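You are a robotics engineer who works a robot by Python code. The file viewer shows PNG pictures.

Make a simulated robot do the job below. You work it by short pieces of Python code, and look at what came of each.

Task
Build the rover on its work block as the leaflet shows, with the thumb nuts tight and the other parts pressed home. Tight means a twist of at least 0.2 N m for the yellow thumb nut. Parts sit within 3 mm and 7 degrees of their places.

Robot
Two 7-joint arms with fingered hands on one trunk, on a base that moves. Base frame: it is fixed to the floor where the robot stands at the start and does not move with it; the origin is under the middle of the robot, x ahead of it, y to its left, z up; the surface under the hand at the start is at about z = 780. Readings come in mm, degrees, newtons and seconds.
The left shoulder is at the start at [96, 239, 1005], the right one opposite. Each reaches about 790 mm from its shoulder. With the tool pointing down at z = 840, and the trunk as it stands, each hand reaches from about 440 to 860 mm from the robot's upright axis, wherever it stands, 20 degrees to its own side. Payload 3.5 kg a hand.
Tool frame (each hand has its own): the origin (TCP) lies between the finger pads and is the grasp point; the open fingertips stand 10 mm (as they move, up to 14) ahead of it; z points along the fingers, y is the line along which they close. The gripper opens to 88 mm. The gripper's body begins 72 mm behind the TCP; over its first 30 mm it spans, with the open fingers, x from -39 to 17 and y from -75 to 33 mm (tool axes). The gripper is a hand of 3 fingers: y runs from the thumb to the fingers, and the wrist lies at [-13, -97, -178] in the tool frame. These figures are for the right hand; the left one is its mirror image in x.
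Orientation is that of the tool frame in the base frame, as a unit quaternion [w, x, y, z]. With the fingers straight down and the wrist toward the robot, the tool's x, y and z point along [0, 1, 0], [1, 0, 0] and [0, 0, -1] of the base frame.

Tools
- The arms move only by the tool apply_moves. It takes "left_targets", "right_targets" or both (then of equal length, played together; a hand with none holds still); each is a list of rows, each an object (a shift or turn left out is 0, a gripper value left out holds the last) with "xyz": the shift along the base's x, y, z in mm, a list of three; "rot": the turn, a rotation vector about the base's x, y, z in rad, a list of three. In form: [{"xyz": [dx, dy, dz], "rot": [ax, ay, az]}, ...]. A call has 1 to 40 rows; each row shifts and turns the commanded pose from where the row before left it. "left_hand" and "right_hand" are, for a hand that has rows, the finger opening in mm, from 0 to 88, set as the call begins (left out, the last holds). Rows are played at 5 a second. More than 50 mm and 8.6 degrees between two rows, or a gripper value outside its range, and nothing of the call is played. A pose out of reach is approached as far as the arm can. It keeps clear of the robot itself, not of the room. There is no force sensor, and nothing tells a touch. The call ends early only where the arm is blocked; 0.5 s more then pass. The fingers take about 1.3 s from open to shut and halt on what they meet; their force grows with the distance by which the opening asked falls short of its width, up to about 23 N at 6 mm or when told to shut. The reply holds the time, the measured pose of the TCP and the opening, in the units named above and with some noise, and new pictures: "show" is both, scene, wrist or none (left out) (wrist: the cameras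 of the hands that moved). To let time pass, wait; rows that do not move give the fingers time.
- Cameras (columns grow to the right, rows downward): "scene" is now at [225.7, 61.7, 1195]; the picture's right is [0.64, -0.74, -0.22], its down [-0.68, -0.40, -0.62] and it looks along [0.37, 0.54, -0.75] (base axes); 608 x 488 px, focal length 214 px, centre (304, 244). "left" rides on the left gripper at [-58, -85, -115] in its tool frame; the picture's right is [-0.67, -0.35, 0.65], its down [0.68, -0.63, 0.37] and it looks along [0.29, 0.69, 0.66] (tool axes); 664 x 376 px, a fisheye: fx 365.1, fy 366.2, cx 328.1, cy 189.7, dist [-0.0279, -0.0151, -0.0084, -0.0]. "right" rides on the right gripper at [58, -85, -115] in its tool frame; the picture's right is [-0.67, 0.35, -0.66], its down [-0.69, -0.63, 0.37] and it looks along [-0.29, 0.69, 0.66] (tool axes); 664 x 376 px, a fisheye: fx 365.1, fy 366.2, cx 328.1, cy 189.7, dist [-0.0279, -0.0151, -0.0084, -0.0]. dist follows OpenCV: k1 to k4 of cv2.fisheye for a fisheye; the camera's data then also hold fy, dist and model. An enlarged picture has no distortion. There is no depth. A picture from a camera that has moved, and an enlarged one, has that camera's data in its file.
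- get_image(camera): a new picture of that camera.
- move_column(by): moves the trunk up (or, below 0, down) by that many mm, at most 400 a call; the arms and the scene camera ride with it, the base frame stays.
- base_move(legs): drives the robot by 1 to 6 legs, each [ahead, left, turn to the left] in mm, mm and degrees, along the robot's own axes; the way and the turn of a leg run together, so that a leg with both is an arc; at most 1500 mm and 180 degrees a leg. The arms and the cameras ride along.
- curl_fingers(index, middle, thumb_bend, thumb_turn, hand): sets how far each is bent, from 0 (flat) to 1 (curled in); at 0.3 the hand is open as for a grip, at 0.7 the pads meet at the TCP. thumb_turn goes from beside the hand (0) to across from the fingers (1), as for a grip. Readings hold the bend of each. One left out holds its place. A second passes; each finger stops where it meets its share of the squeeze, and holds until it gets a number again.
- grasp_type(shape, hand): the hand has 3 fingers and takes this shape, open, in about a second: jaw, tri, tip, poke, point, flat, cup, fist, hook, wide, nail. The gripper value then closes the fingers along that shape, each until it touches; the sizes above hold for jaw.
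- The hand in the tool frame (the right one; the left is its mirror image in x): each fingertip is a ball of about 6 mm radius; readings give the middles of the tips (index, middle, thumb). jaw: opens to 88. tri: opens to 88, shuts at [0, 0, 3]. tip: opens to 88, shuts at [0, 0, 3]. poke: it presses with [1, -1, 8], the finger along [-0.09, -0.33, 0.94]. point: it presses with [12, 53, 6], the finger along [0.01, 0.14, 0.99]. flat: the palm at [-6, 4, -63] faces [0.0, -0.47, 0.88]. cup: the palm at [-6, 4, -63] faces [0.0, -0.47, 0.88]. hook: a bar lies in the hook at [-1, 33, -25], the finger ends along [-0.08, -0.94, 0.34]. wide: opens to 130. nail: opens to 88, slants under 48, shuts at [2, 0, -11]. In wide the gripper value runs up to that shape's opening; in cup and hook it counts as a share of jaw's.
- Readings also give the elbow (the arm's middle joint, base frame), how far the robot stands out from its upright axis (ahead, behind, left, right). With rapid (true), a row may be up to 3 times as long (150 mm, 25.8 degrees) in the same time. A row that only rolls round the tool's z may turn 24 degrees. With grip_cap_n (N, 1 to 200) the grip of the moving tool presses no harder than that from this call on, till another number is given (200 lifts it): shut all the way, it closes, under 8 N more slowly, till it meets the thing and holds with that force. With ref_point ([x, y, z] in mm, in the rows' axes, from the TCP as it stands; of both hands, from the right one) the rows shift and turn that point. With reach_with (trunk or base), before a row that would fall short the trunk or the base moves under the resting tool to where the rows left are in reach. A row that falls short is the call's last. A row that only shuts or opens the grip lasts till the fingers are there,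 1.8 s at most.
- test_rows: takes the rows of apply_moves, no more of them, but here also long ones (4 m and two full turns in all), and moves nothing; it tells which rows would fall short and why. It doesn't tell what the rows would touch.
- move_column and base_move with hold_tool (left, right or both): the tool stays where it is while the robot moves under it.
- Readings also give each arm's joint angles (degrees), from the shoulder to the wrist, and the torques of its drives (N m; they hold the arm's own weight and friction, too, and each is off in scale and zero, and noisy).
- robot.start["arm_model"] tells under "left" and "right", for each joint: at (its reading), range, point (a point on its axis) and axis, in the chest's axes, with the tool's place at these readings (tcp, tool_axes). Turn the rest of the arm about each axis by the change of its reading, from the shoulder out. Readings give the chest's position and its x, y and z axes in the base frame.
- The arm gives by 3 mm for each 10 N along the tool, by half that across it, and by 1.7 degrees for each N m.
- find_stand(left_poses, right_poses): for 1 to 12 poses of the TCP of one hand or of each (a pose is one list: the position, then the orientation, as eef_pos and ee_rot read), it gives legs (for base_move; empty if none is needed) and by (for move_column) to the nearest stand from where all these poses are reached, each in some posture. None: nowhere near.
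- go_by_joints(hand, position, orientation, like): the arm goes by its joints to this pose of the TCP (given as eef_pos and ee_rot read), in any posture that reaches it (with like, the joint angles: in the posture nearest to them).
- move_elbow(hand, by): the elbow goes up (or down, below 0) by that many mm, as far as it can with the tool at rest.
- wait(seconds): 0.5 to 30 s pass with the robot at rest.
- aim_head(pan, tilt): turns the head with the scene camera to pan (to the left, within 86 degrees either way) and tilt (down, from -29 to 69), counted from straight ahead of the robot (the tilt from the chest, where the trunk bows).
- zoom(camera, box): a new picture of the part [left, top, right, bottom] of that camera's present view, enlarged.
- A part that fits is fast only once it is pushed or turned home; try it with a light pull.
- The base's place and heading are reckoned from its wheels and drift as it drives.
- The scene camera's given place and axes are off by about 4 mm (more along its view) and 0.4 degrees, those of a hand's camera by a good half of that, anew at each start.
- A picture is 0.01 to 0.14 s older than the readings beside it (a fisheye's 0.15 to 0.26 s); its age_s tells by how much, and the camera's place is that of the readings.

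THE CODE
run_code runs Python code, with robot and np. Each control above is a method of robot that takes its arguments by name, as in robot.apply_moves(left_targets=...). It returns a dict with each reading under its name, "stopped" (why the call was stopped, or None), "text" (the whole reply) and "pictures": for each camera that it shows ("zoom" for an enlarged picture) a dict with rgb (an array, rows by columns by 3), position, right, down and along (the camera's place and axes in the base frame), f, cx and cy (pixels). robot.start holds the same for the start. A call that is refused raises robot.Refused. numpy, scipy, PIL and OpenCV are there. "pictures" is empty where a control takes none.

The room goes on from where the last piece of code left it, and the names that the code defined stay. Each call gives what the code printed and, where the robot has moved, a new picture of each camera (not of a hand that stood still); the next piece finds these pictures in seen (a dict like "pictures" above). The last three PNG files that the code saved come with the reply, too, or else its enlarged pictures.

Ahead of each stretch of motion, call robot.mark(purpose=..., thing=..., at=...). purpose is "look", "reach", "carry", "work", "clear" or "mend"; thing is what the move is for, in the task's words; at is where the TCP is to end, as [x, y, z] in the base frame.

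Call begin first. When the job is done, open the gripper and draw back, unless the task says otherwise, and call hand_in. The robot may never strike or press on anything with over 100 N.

Request:
begin()

```text
The code runs in /workdir/runs/start0.
t: 0.0
left_eef_pos: [342.9, 444.5, 1116.3]
left_ee_rot: [0.0, 0.707, 0.707, 0.0]
left_gripper_width: 87.6
left_shape: jaw
left_bend: [0.3, 0.3, 0.3, 0.97]
left_fingertips: [[-4.7, 48.7, 2.5], [8.4, 50.4, 2.9], [-0.2, -49.9, 1.2]]
left_joint angles: [-36.0, 93.6, 110.6, 108.1, 155.2, -133.2, 71.6]
left_joint torques: [0.64, 5.42, 3.69, -1.57, -0.12, 0.15, 0.03]
left_elbow: [82.6, 531.5, 1073.1]
right_eef_pos: [462.4, 73.2, 1123.4]
right_ee_rot: [-0.001, 0.707, 0.707, -0.001]
right_gripper_width: 87.5
right_shape: jaw
right_bend: [0.3, 0.3, 0.3, 0.97]
right_fingertips: [[5.6, 49.5, 1.8], [-8.6, 50.6, 3.0], [-0.2, -50.1, 1.2]]
right_joint angles: [159.3, 37.7, -86.9, 88.1, -109.7, 107.6, -131.1]
right_joint torques: [9.12, 5.49, 4.42, -3.14, -0.35, -0.26, -0.01]
right_elbow: [312.0, -224.3, 1264.9]
trunk travel left (down, up): [-100.0, 355.0]
robot x, y, heading: [-0.5, -2.4, -0.1]
stands out: [526.0, 241.0, 602.0, 294.0]
chest position: [71.3, 2.7, 1009.4]
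chest axes: [[0.9451, -0.0006, -0.3266], [0.0, 1.0, -0.0019], [0.3266, 0.0018, 0.9451]]
head pan, tilt: [42.3, 36.2]
at 0 s; pictures: scene, right, left
```

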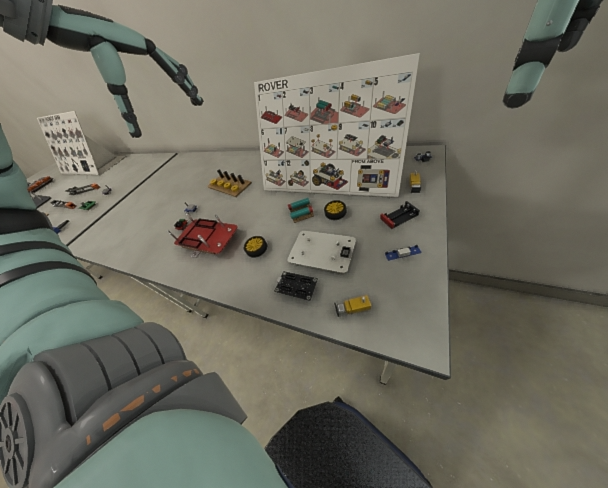

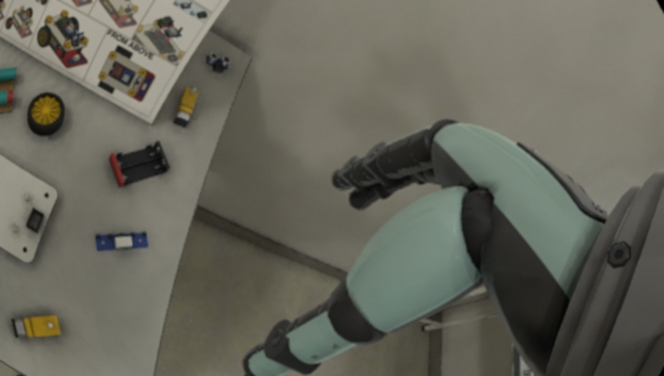

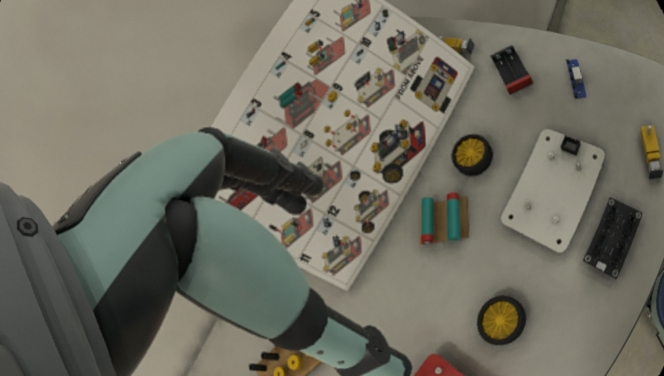

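```python
from PIL import Image
import os
print(os.getcwd())
print(robot.start.keys())
print(robot.start['arm_model'])
for k,v in robot.start['pictures'].items():
    print(k,{a:b for a,b in v.items() if a!='rgb'})
z=robot.zoom(camera='scene',box=[245,45,430,205])
print(z.keys()); print(z['text'])
p=z['pictures']['zoom']
print({a:b for a,b in p.items() if a!='rgb'}, p['rgb'].shape)
```

```text
/workdir/runs/start0
dict_keys(['stopped', 'text', 't', 'left_eef_pos', 'left_ee_rot', 'left_gripper_width', 'left_shape', 'left_bend', 'left_fingertips', 'left_joint angles', 'left_joint torques', 'left_elbow', 'right_eef_pos', 'right_ee_rot', 'right_gripper_width', 'right_shape', 'right_bend', 'right_fingertips', 'right_joint angles', 'right_joint torques', 'right_elbow', 'trunk travel left (down, up)', 'robot x, y, heading', 'stands out', 'chest position', 'chest axes', 'head pan, tilt', 'pictures', 'arm_model'])
{'left': {'at': [-35.99, 93.56, 110.63, 108.07, 155.24, -133.18, 71.59], 'range': [[-66.0, 170.0], [-23.0, 147.0], [-147.0, 147.0], [2.0, 144.0], [-164.0, 164.0], [-164.0, 164.0], [-172.0, 172.0]], 'point': [[36.3, 171.1, 0.7], [24.5, 237.4, 4.4], [12.0, 326.3, 14.0], [-10.3, 531.8, 64.3], [13.4, 524.3, 157.0], [67.4, 452.1, 329.2], [113.1, 452.2, 298.6]], 'axis': [[0.0016, -0.9548, -0.2972], [0.8108, 0.1751, -0.5584], [0.1394, -0.9845, -0.1064], [0.9591, 0.161, -0.2328], [-0.2774, 0.3715, -0.886], [-0.8726, -0.2724, -0.4055], [-0.8311, -0.0019, 0.5561]], 'slides': [False, False, False, False, False, False, False], 'tcp': [217.4, 439.8, 193.1], 'tool_axes': [[-0.0002, 1.0, 0.0032], [0.9443, -0.0009, 0.3291], [0.3291, 0.0031, -0.9443]]}, 'right': {'at': [159.34, 37.67, -86.92, 88.1, -109.68, 107.63, -131.1], 'range': [[-66.0, 170.0], [-23.0, 147.0], [-147.0, 147.0], [2.0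, 144.0], [-164.0, 164.0], [-164.0, 164.0], [-172.0, 172.0]], 'point': [[36.5, -174.9, 0.1], [43.5, -230.9, 36.8], [73.0, -237.9, 121.9], [144.2, -225.3, 322.0], [161.2, -137.6, 357.1], [177.3, 55.3, 374.1], [223.0, 55.5, 343.5]], 'axis': [[-0.0004, -0.9559, 0.2938], [0.9368, -0.1031, -0.3342], [0.3275, -0.0767, 0.9417], [-0.9421, 0.0496, 0.3317], [0.083, 0.9927, 0.0873], [0.0513, 0.5715, -0.819], [0.8306, 0.0027, -0.5568]], 'slides': [False, False, False, False, False, False, False], 'tcp': [327.2, 68.6, 238.0], 'tool_axes': [[-0.0014, 1.0, 0.0027], [0.9446, 0.0004, 0.3283], [0.3283, 0.0031, -0.9446]]}}
scene {'position': array([ 225.7,   61.7, 1195. ]), 'right': array([ 0.6362, -0.7399, -0.2185]), 'down': array([-0.6765, -0.3989, -0.619 ]), 'along': array([ 0.3708,  0.5417, -0.7544]), 'f': 213.7, 'cx': 304.0, 'cy': 244.0, 'age_s': 0.131}
right {'position': array([ 378.1,  131.3, 1238.7]), 'right': array([ 0.3502, -0.6701,  0.6546]), 'down': array([-0.6311, -0.6852, -0.3637]), 'along': array([ 0.6921, -0.2857, -0.6628]), 'f': 365.1, 'cx': 328.1, 'cy': 189.7, 'fy': 366.2, 'dist': array([-0.0279, -0.0151, -0.0084, -0.    ]), 'model': 'fisheye', 'age_s': 0.231}
left {'position': array([ 258.1,  385.8, 1230.9]), 'right': array([-0.3509, -0.6695, -0.6547]), 'down': array([-0.6284,  0.6867, -0.3655]), 'along': array([ 0.6942,  0.2832, -0.6617]), 'f': 365.1, 'cx': 328.1, 'cy': 189.7, 'fy': 366.2, 'dist': array([-0.0279, -0.0151, -0.0084, -0.    ]), 'model': 'fisheye', 'age_s': 0.193}
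dict_keys(['stopped', 'text', '3.05 times; it has an f, cx and cy of its own', 'pictures'])
3.05 times; it has an f, cx and cy of its own
{'position': array([ 225.7,   61.7, 1195. ]), 'right': array([ 0.6362, -0.7399, -0.2185]), 'down': array([-0.6765, -0.3989, -0.619 ]), 'along': array([ 0.3708,  0.5417, -0.7544]), 'f': 651.9, 'cx': 201.8, 'cy': 607.0, 'age_s': 0.131} (488, 608, 3)
at 0 s; pictures: 002_zoom.png
```

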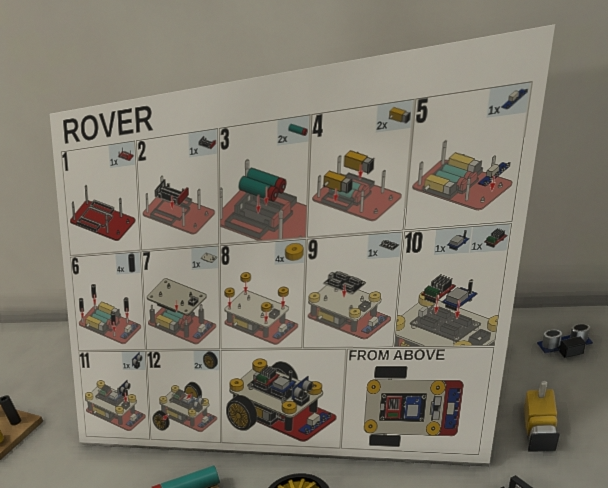

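```python
def zoomimg(cam,box):
    z=robot.zoom(camera=cam,box=[float(b) for b in box]); return z['pictures']['zoom']
def up(img,s=2): 
    im=Image.fromarray(img); return im.resize((int(im.width*s),int(im.height*s)),Image.LANCZOS)
a=zoomimg('scene',[255,85,315,133]); up(a['rgb']).save('a.png')
a=zoomimg('scene',[305,78,375,134]); up(a['rgb']).save('b.png')
a=zoomimg('scene',[355,68,420,125]); up(a['rgb']).save('c.png')
print(a['f'])
```

```text
1830.0
at 0 s; pictures: a.png, b.png, c.png
```

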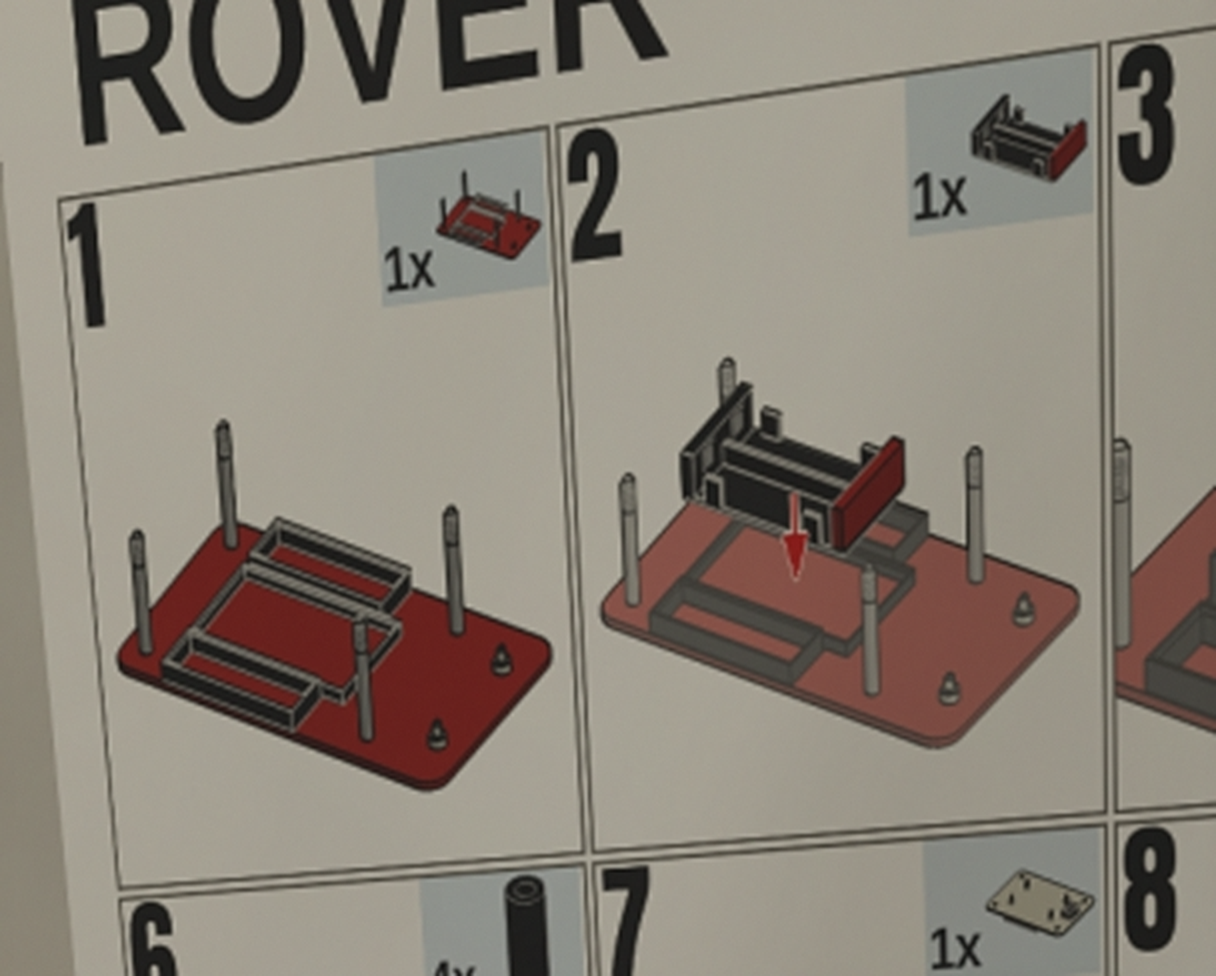

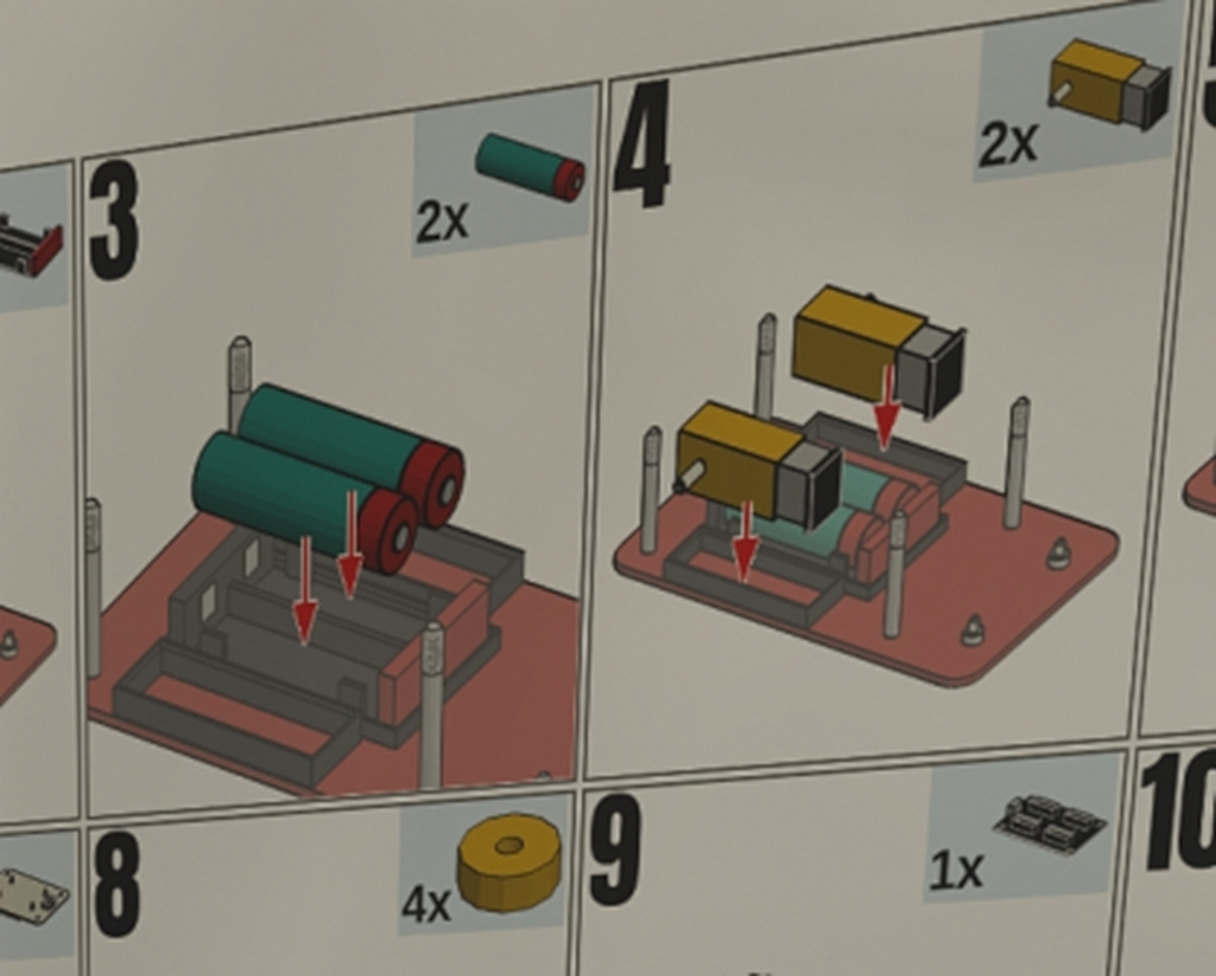

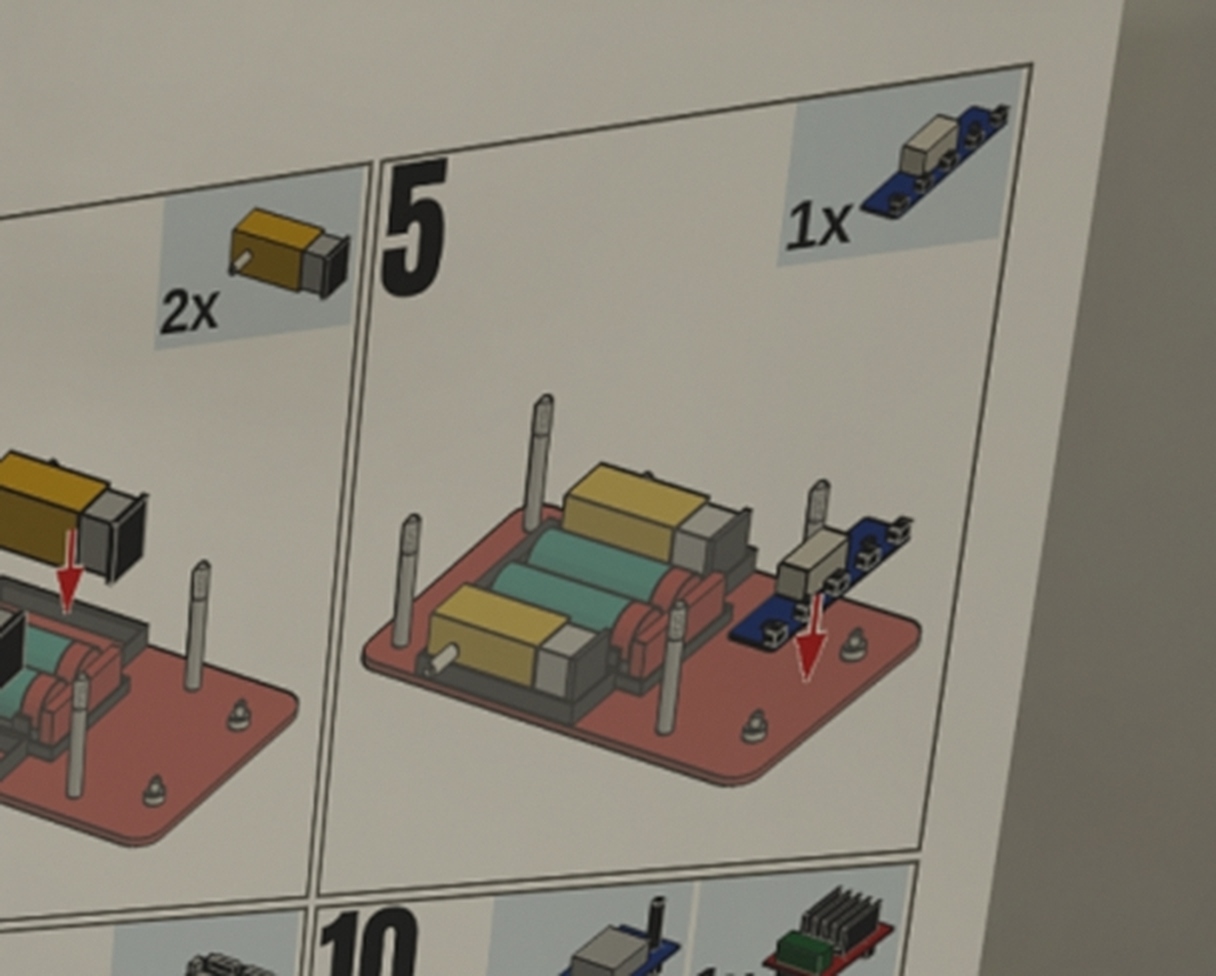

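```python
a=zoomimg('scene',[258,123,312,165]); up(a['rgb']).save('a.png')
a=zoomimg('scene',[308,118,368,165]); up(a['rgb']).save('b.png')
a=zoomimg('scene',[360,115,412,160]); up(a['rgb']).save('c.png')
```

```text
at 0 s; pictures: a.png, b.png, c.png
```

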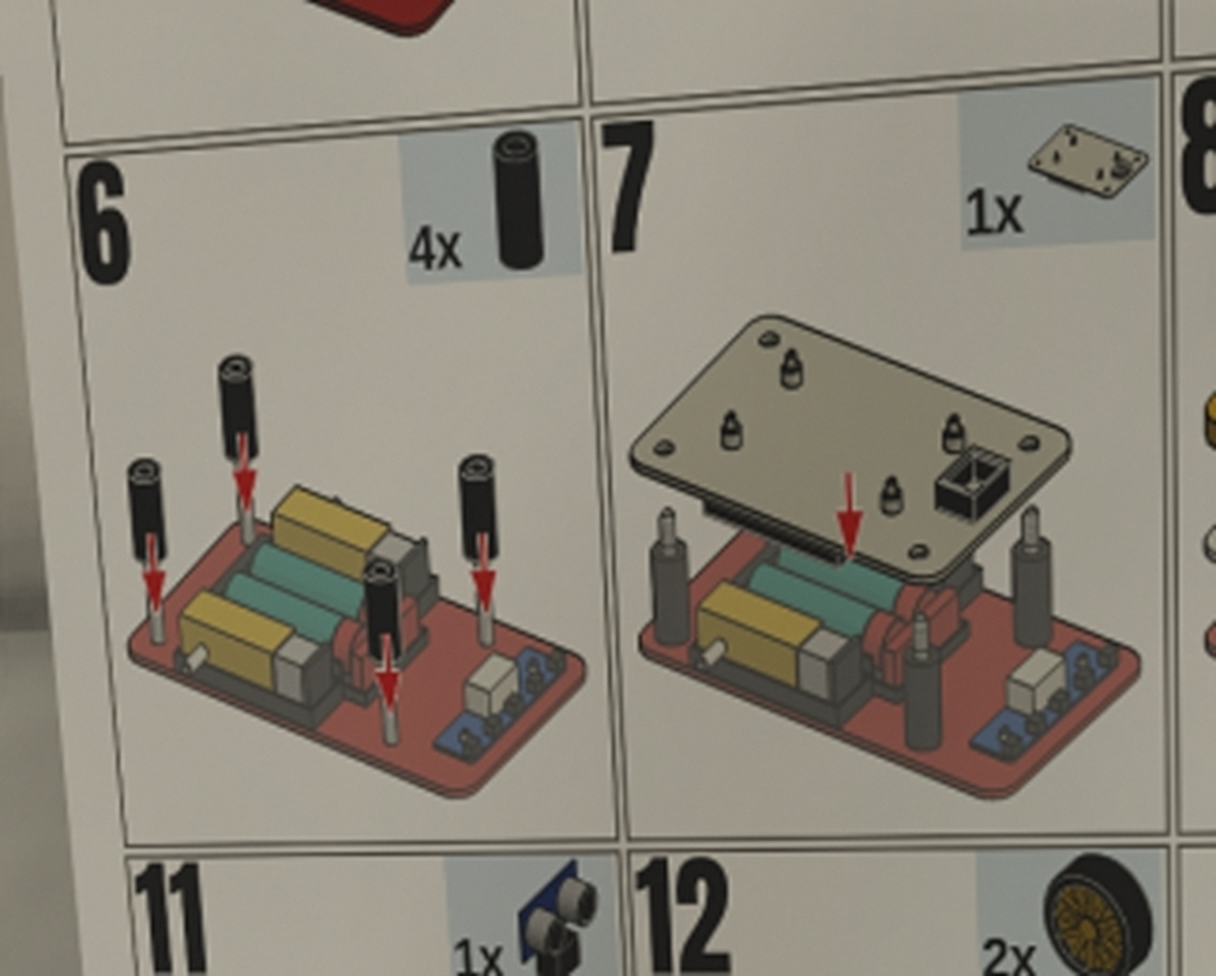

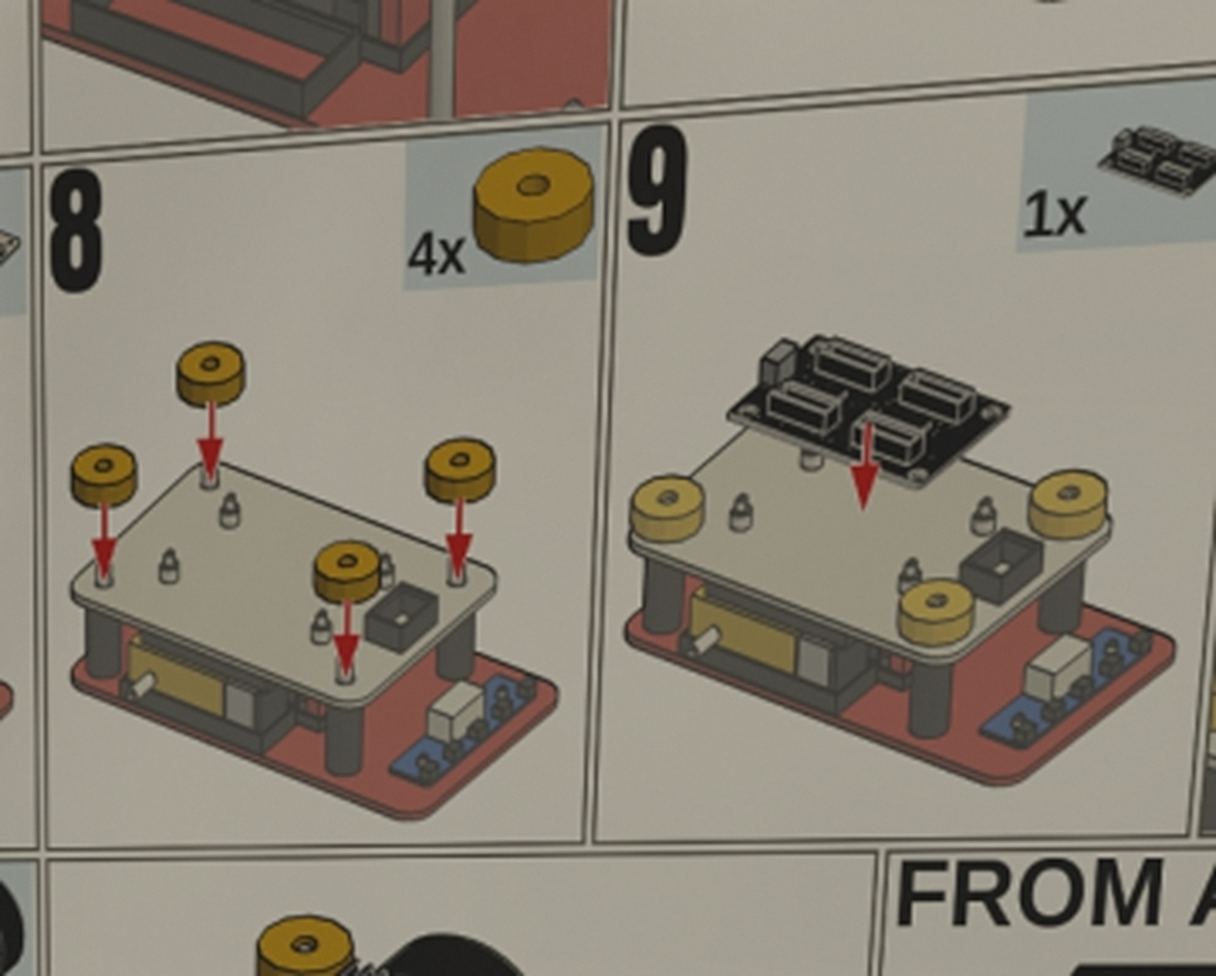

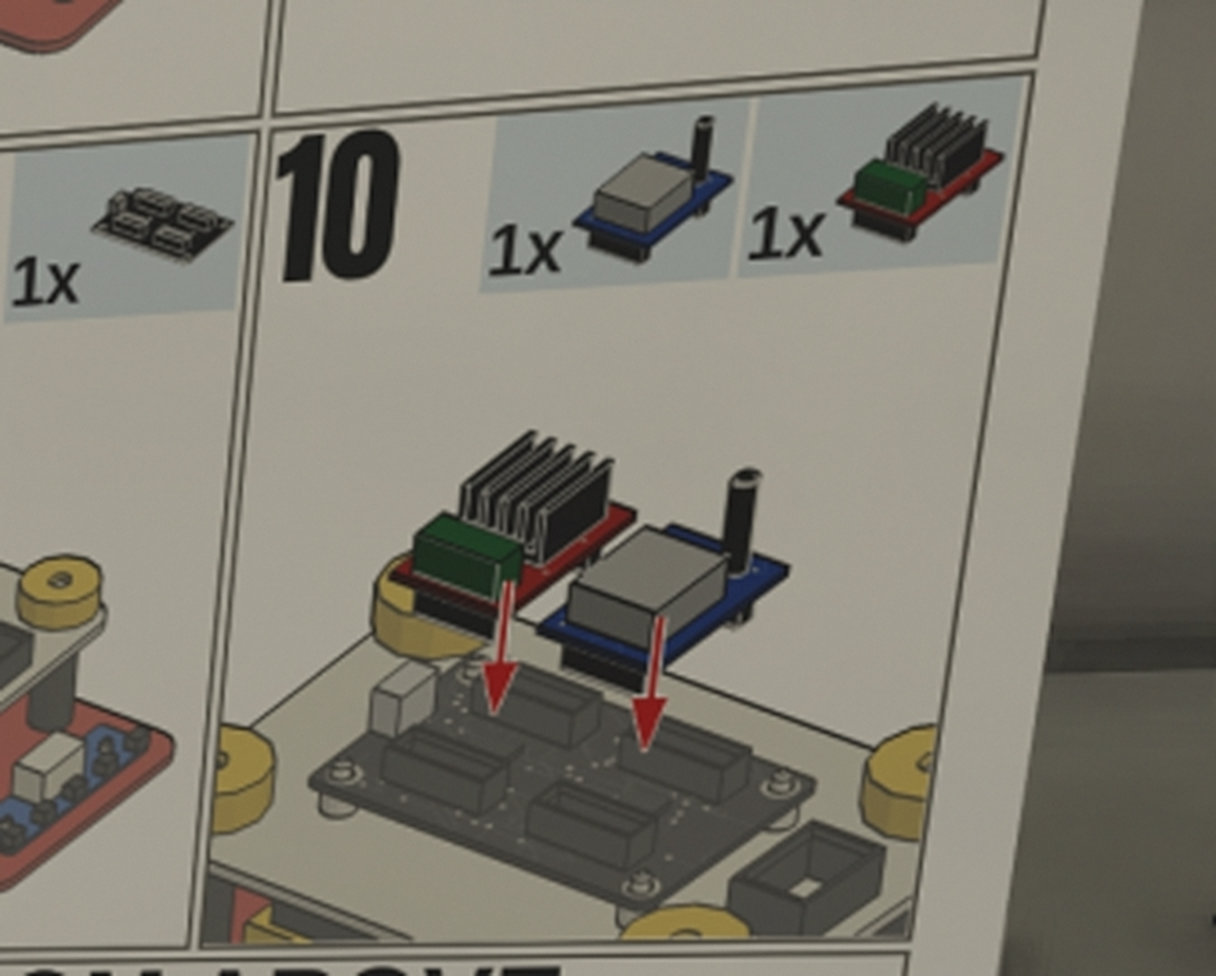

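```python
a=zoomimg('scene',[260,155,312,195]); up(a['rgb']).save('a.png')
a=zoomimg('scene',[308,155,354,195]); up(a['rgb']).save('b.png')
a=zoomimg('scene',[348,155,402,198]); up(a['rgb']).save('c.png')
```

```text
at 0 s; pictures: a.png, b.png, c.png
```

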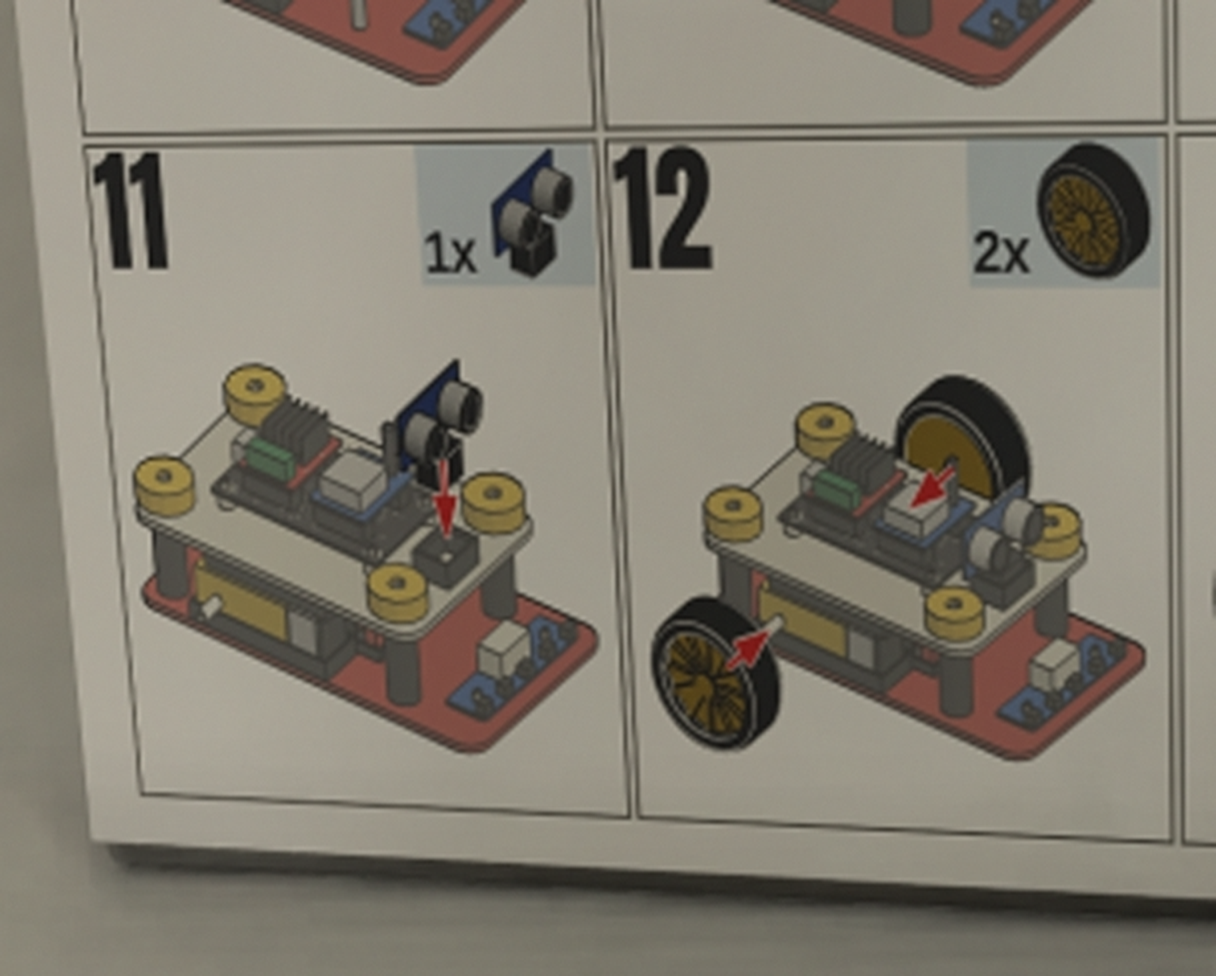

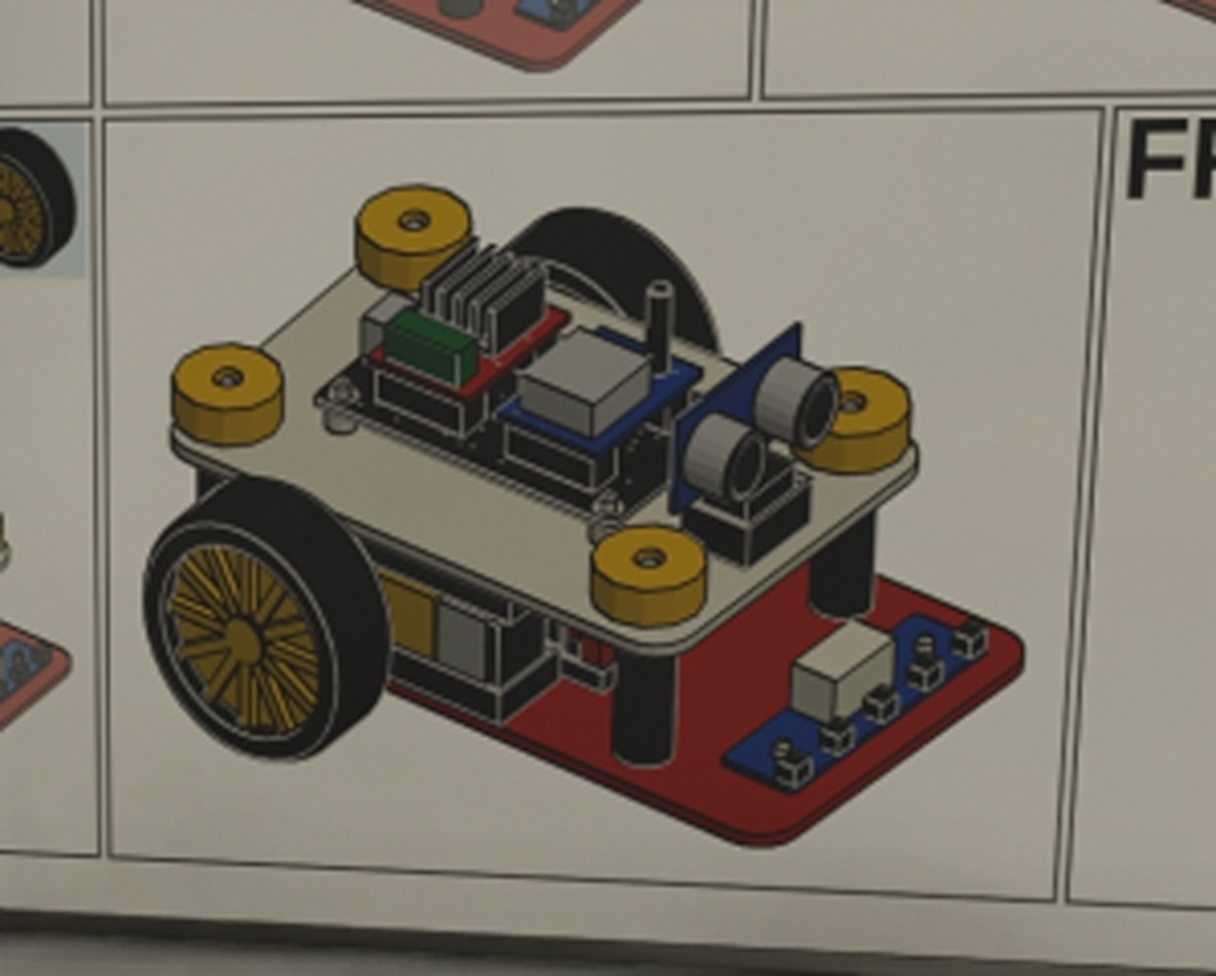

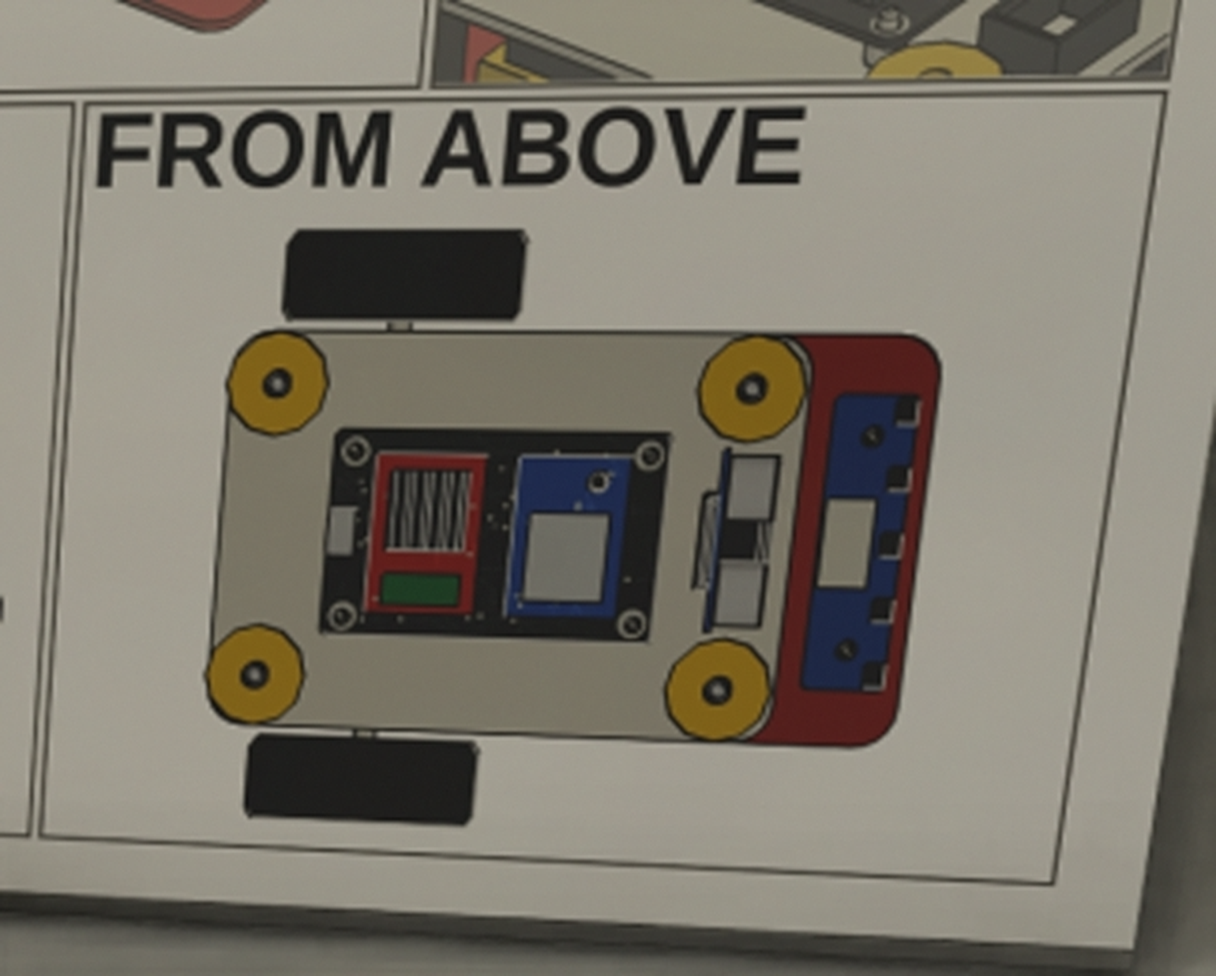

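```python
a=zoomimg('scene',[155,160,275,270]); up(a['rgb']).save('a.png')
a=zoomimg('scene',[265,185,385,325]); up(a['rgb']).save('b.png')
a=zoomimg('scene',[360,140,460,275]); up(a['rgb']).save('c.png')
```

```text
at 0 s; pictures: a.png, b.png, c.png
```

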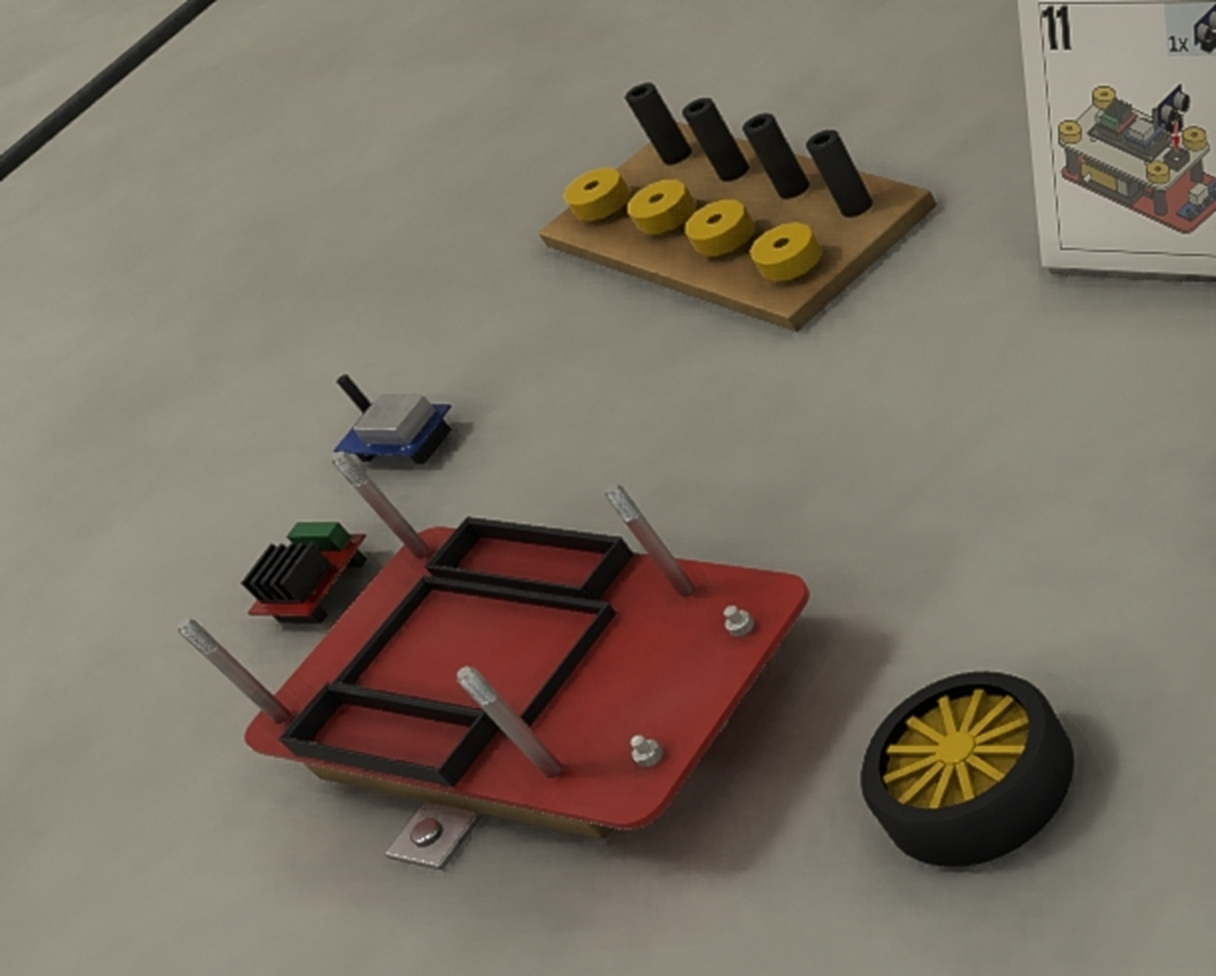

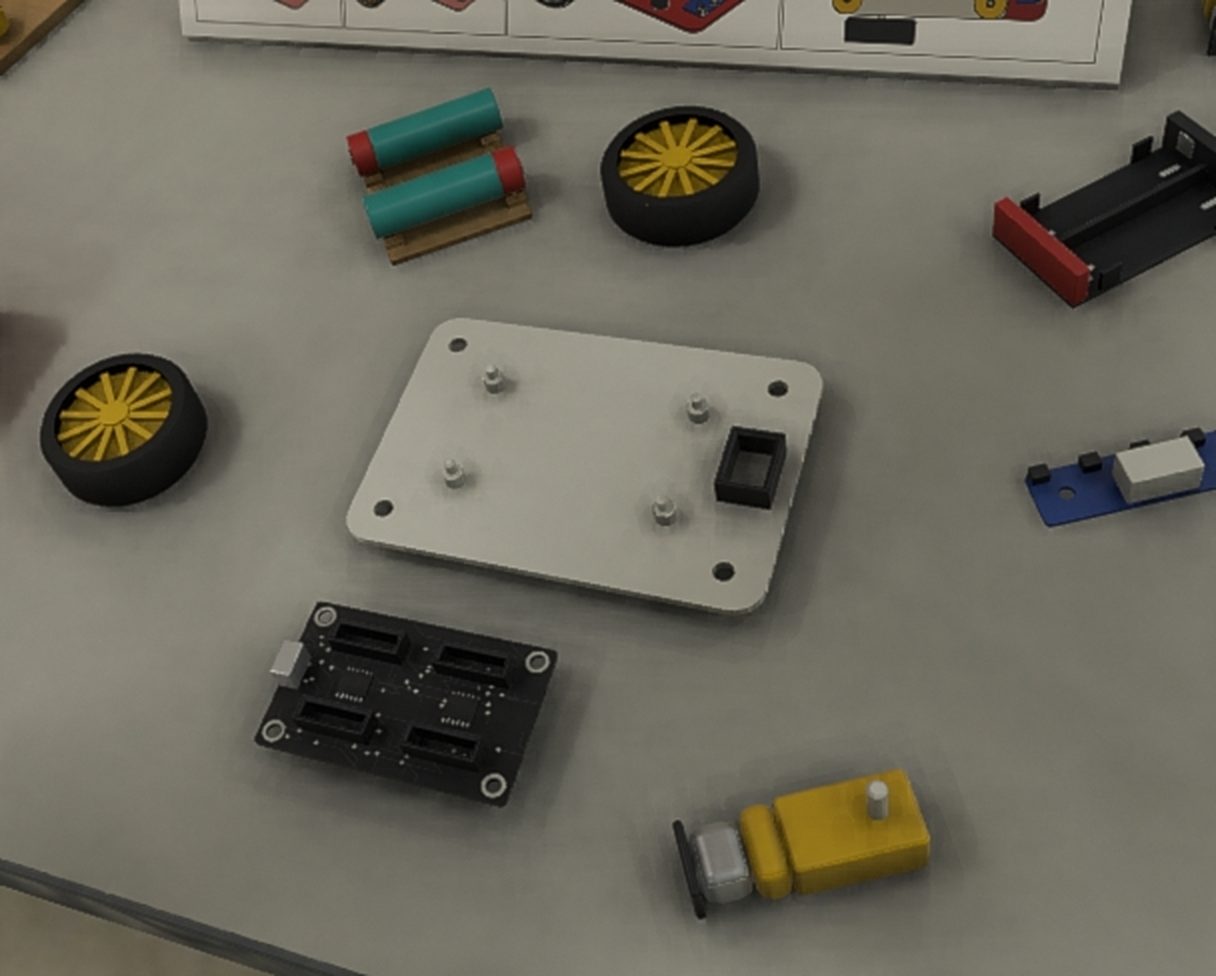

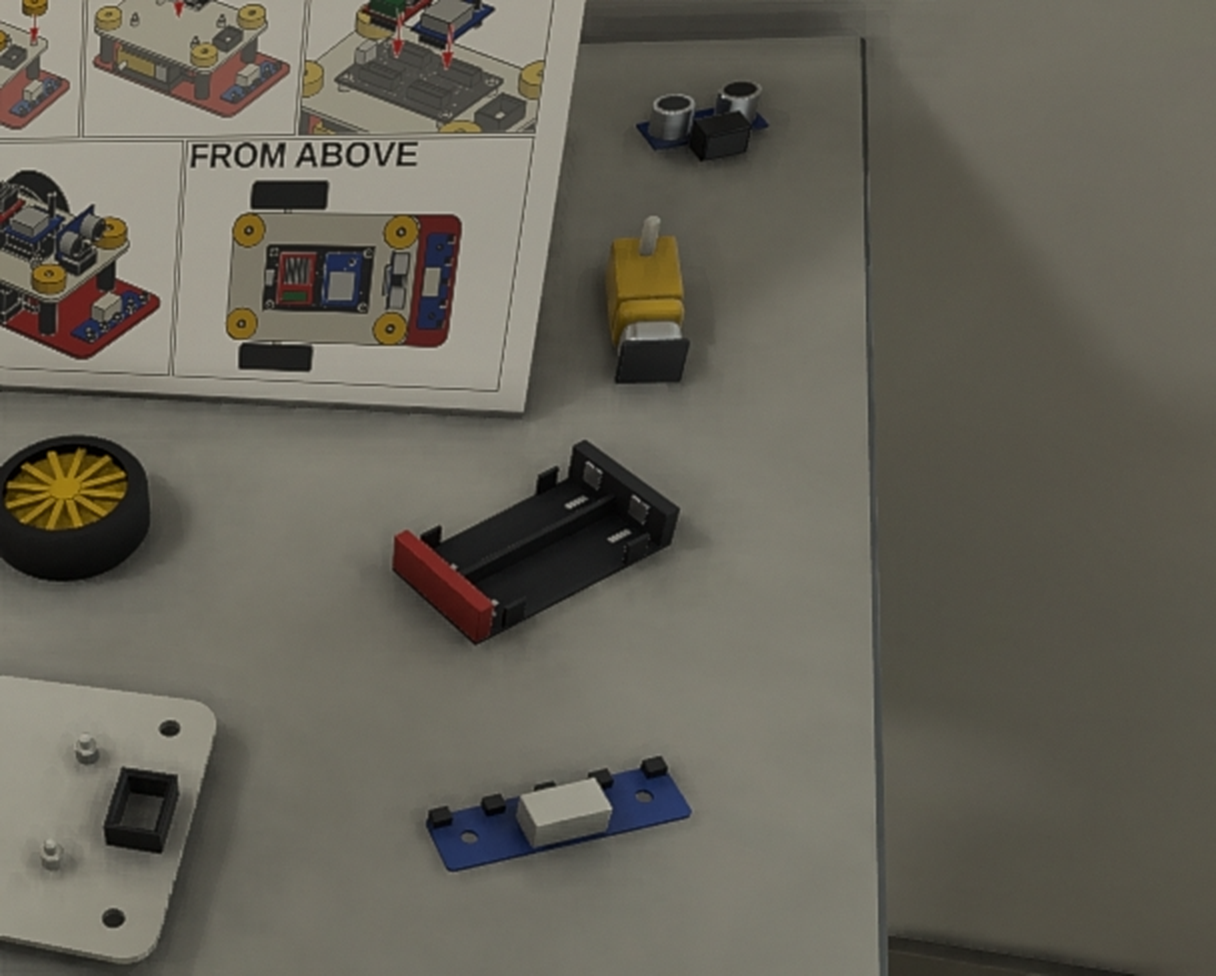

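```python
import cv2, pickle, time
from scipy.spatial.transform import Rotation as Rot
from scipy.optimize import least_squares
from PIL import ImageDraw
np.set_printoptions(precision=2,suppress=True,linewidth=150)
A=lambda *x: np.array(x[0] if len(x)==1 else x,float)
def unit(v): v=A(v); return v/np.linalg.norm(v)
def camR(p):
    R=np.stack([p['right'],p['down'],p['along']],1).astype(float)
    U,S,Vt=np.linalg.svd(R); return U@Vt
def ray(p,uv):
    u,v=uv
    x=(u-p['cx'])/p['f']; y=(v-p['cy'])/p.get('fy',p['f'])
    if p.get('model')=='fisheye':
        k=p['dist']; td=np.hypot(x,y); t=td
        for _ in range(20):
            t=td/(1+k[0]*t**2+k[1]*t**4+k[2]*t**6+k[3]*t**8)
        s=np.sin(t)/max(td,1e-9); d=A(x*s,y*s,np.cos(t))
    else: d=unit([x,y,1])
    return camR(p)@d
def proj(p,P):
    P=np.asarray(P,float); sh=P.shape[:-1]; P=P.reshape(-1,3)
    c=(P-p['position'])@camR(p)
    if p.get('model')=='fisheye':
        k=p['dist']; r=np.hypot(c[:,0],c[:,1]); t=np.arctan2(r,c[:,2])
        td=t*(1+k[0]*t**2+k[1]*t**4+k[2]*t**6+k[3]*t**8)
        x=c[:,0]/np.maximum(r,1e-9)*td; y=c[:,1]/np.maximum(r,1e-9)*td
    else:
        zz=np.where(c[:,2]>1e-3,c[:,2],1e-3); x=c[:,0]/zz; y=c[:,1]/zz
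    return np.stack([x*p['f']+p['cx'],y*p.get('fy',p['f'])+p['cy']],-1).reshape(sh+(2,))
def atz(p,uv,z):
    d=ray(p,uv); return p['position']+d*(z-p['position'][2])/d[2]
def tri(obs):
    M=np.zeros((3,3)); b=np.zeros(3)
    for p,uv in obs:
        d=ray(p,uv); Q=np.eye(3)-np.outer(d,d); M+=Q; b+=Q@p['position']
    X=np.linalg.solve(M,b)
    res=[np.linalg.norm(np.cross(X-p['position'],ray(p,uv))) for p,uv in obs]
    return X,np.round(res,2)
def ortho(ps,c,half,z,s=4,ang=0):
    # plan view: picture up = +x (turned by ang), picture left = +y
    hx,hy=(half,half) if np.isscalar(half) else half
    n=int(2*hx*s); m=int(2*hy*s)
    a=(hx-(np.arange(n)+.5)/s)[:,None]*np.ones((1,m)); b=(hy-(np.arange(m)+.5)/s)[None,:]*np.ones((n,1))
    ca,sa=np.cos(np.radians(ang)),np.sin(np.radians(ang))
    P=np.stack([c[0]+ca*a-sa*b,c[1]+sa*a+ca*b,np.full_like(a,z)],-1)
    out=np.zeros((n,m,3),np.uint8)
    for p in (ps if isinstance(ps,list) else [ps]):
        uv=(proj(p,P)-0.5).astype(np.float32); H,W=p['rgb'].shape[:2]
        im=cv2.remap(p['rgb'],uv[...,0],uv[...,1],cv2.INTER_CUBIC)
        ok=(uv[...,0]>1)&(uv[...,0]<W-2)&(uv[...,1]>1)&(uv[...,1]<H-2)
        out[ok]=im[ok]
    return out
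def grid(img,c,half,s,step=50,col=(0,255,255)):
    hx,hy=(half,half) if np.isscalar(half) else half
    im=Image.fromarray(img).convert('RGBA'); ov=Image.new('RGBA',im.size,(0,0,0,0)); d=ImageDraw.Draw(ov)
    for x in np.arange(np.ceil((c[0]-hx)/step)*step,c[0]+hx,step):
        r=(c[0]+hx-x)*s; d.line([(0,r),(im.width,r)],fill=col+(70,)); d.text((2,r),'%g'%x,fill=col+(255,))
    for y in np.arange(np.ceil((c[1]-hy)/step)*step,c[1]+hy,step):
        q=(c[1]+hy-y)*s; d.line([(q,0),(q,im.height)],fill=col+(70,)); d.text((q+2,2),'%g'%y,fill=col+(255,))
    return Image.alpha_composite(im,ov).convert('RGB')
S0=robot.start['pictures']
tiles0=[]
for y in range(120,400,70):
    for x in range(40,470,90):
        tiles0.append(zoomimg('scene',[x,y,x+101,y+81]))
grid(ortho(tiles0,(480,450),(330,500),780,1.4),(480,450),(330,500),1.4).save('a.png')
```

```text
at 0 s; pictures: a.png
```

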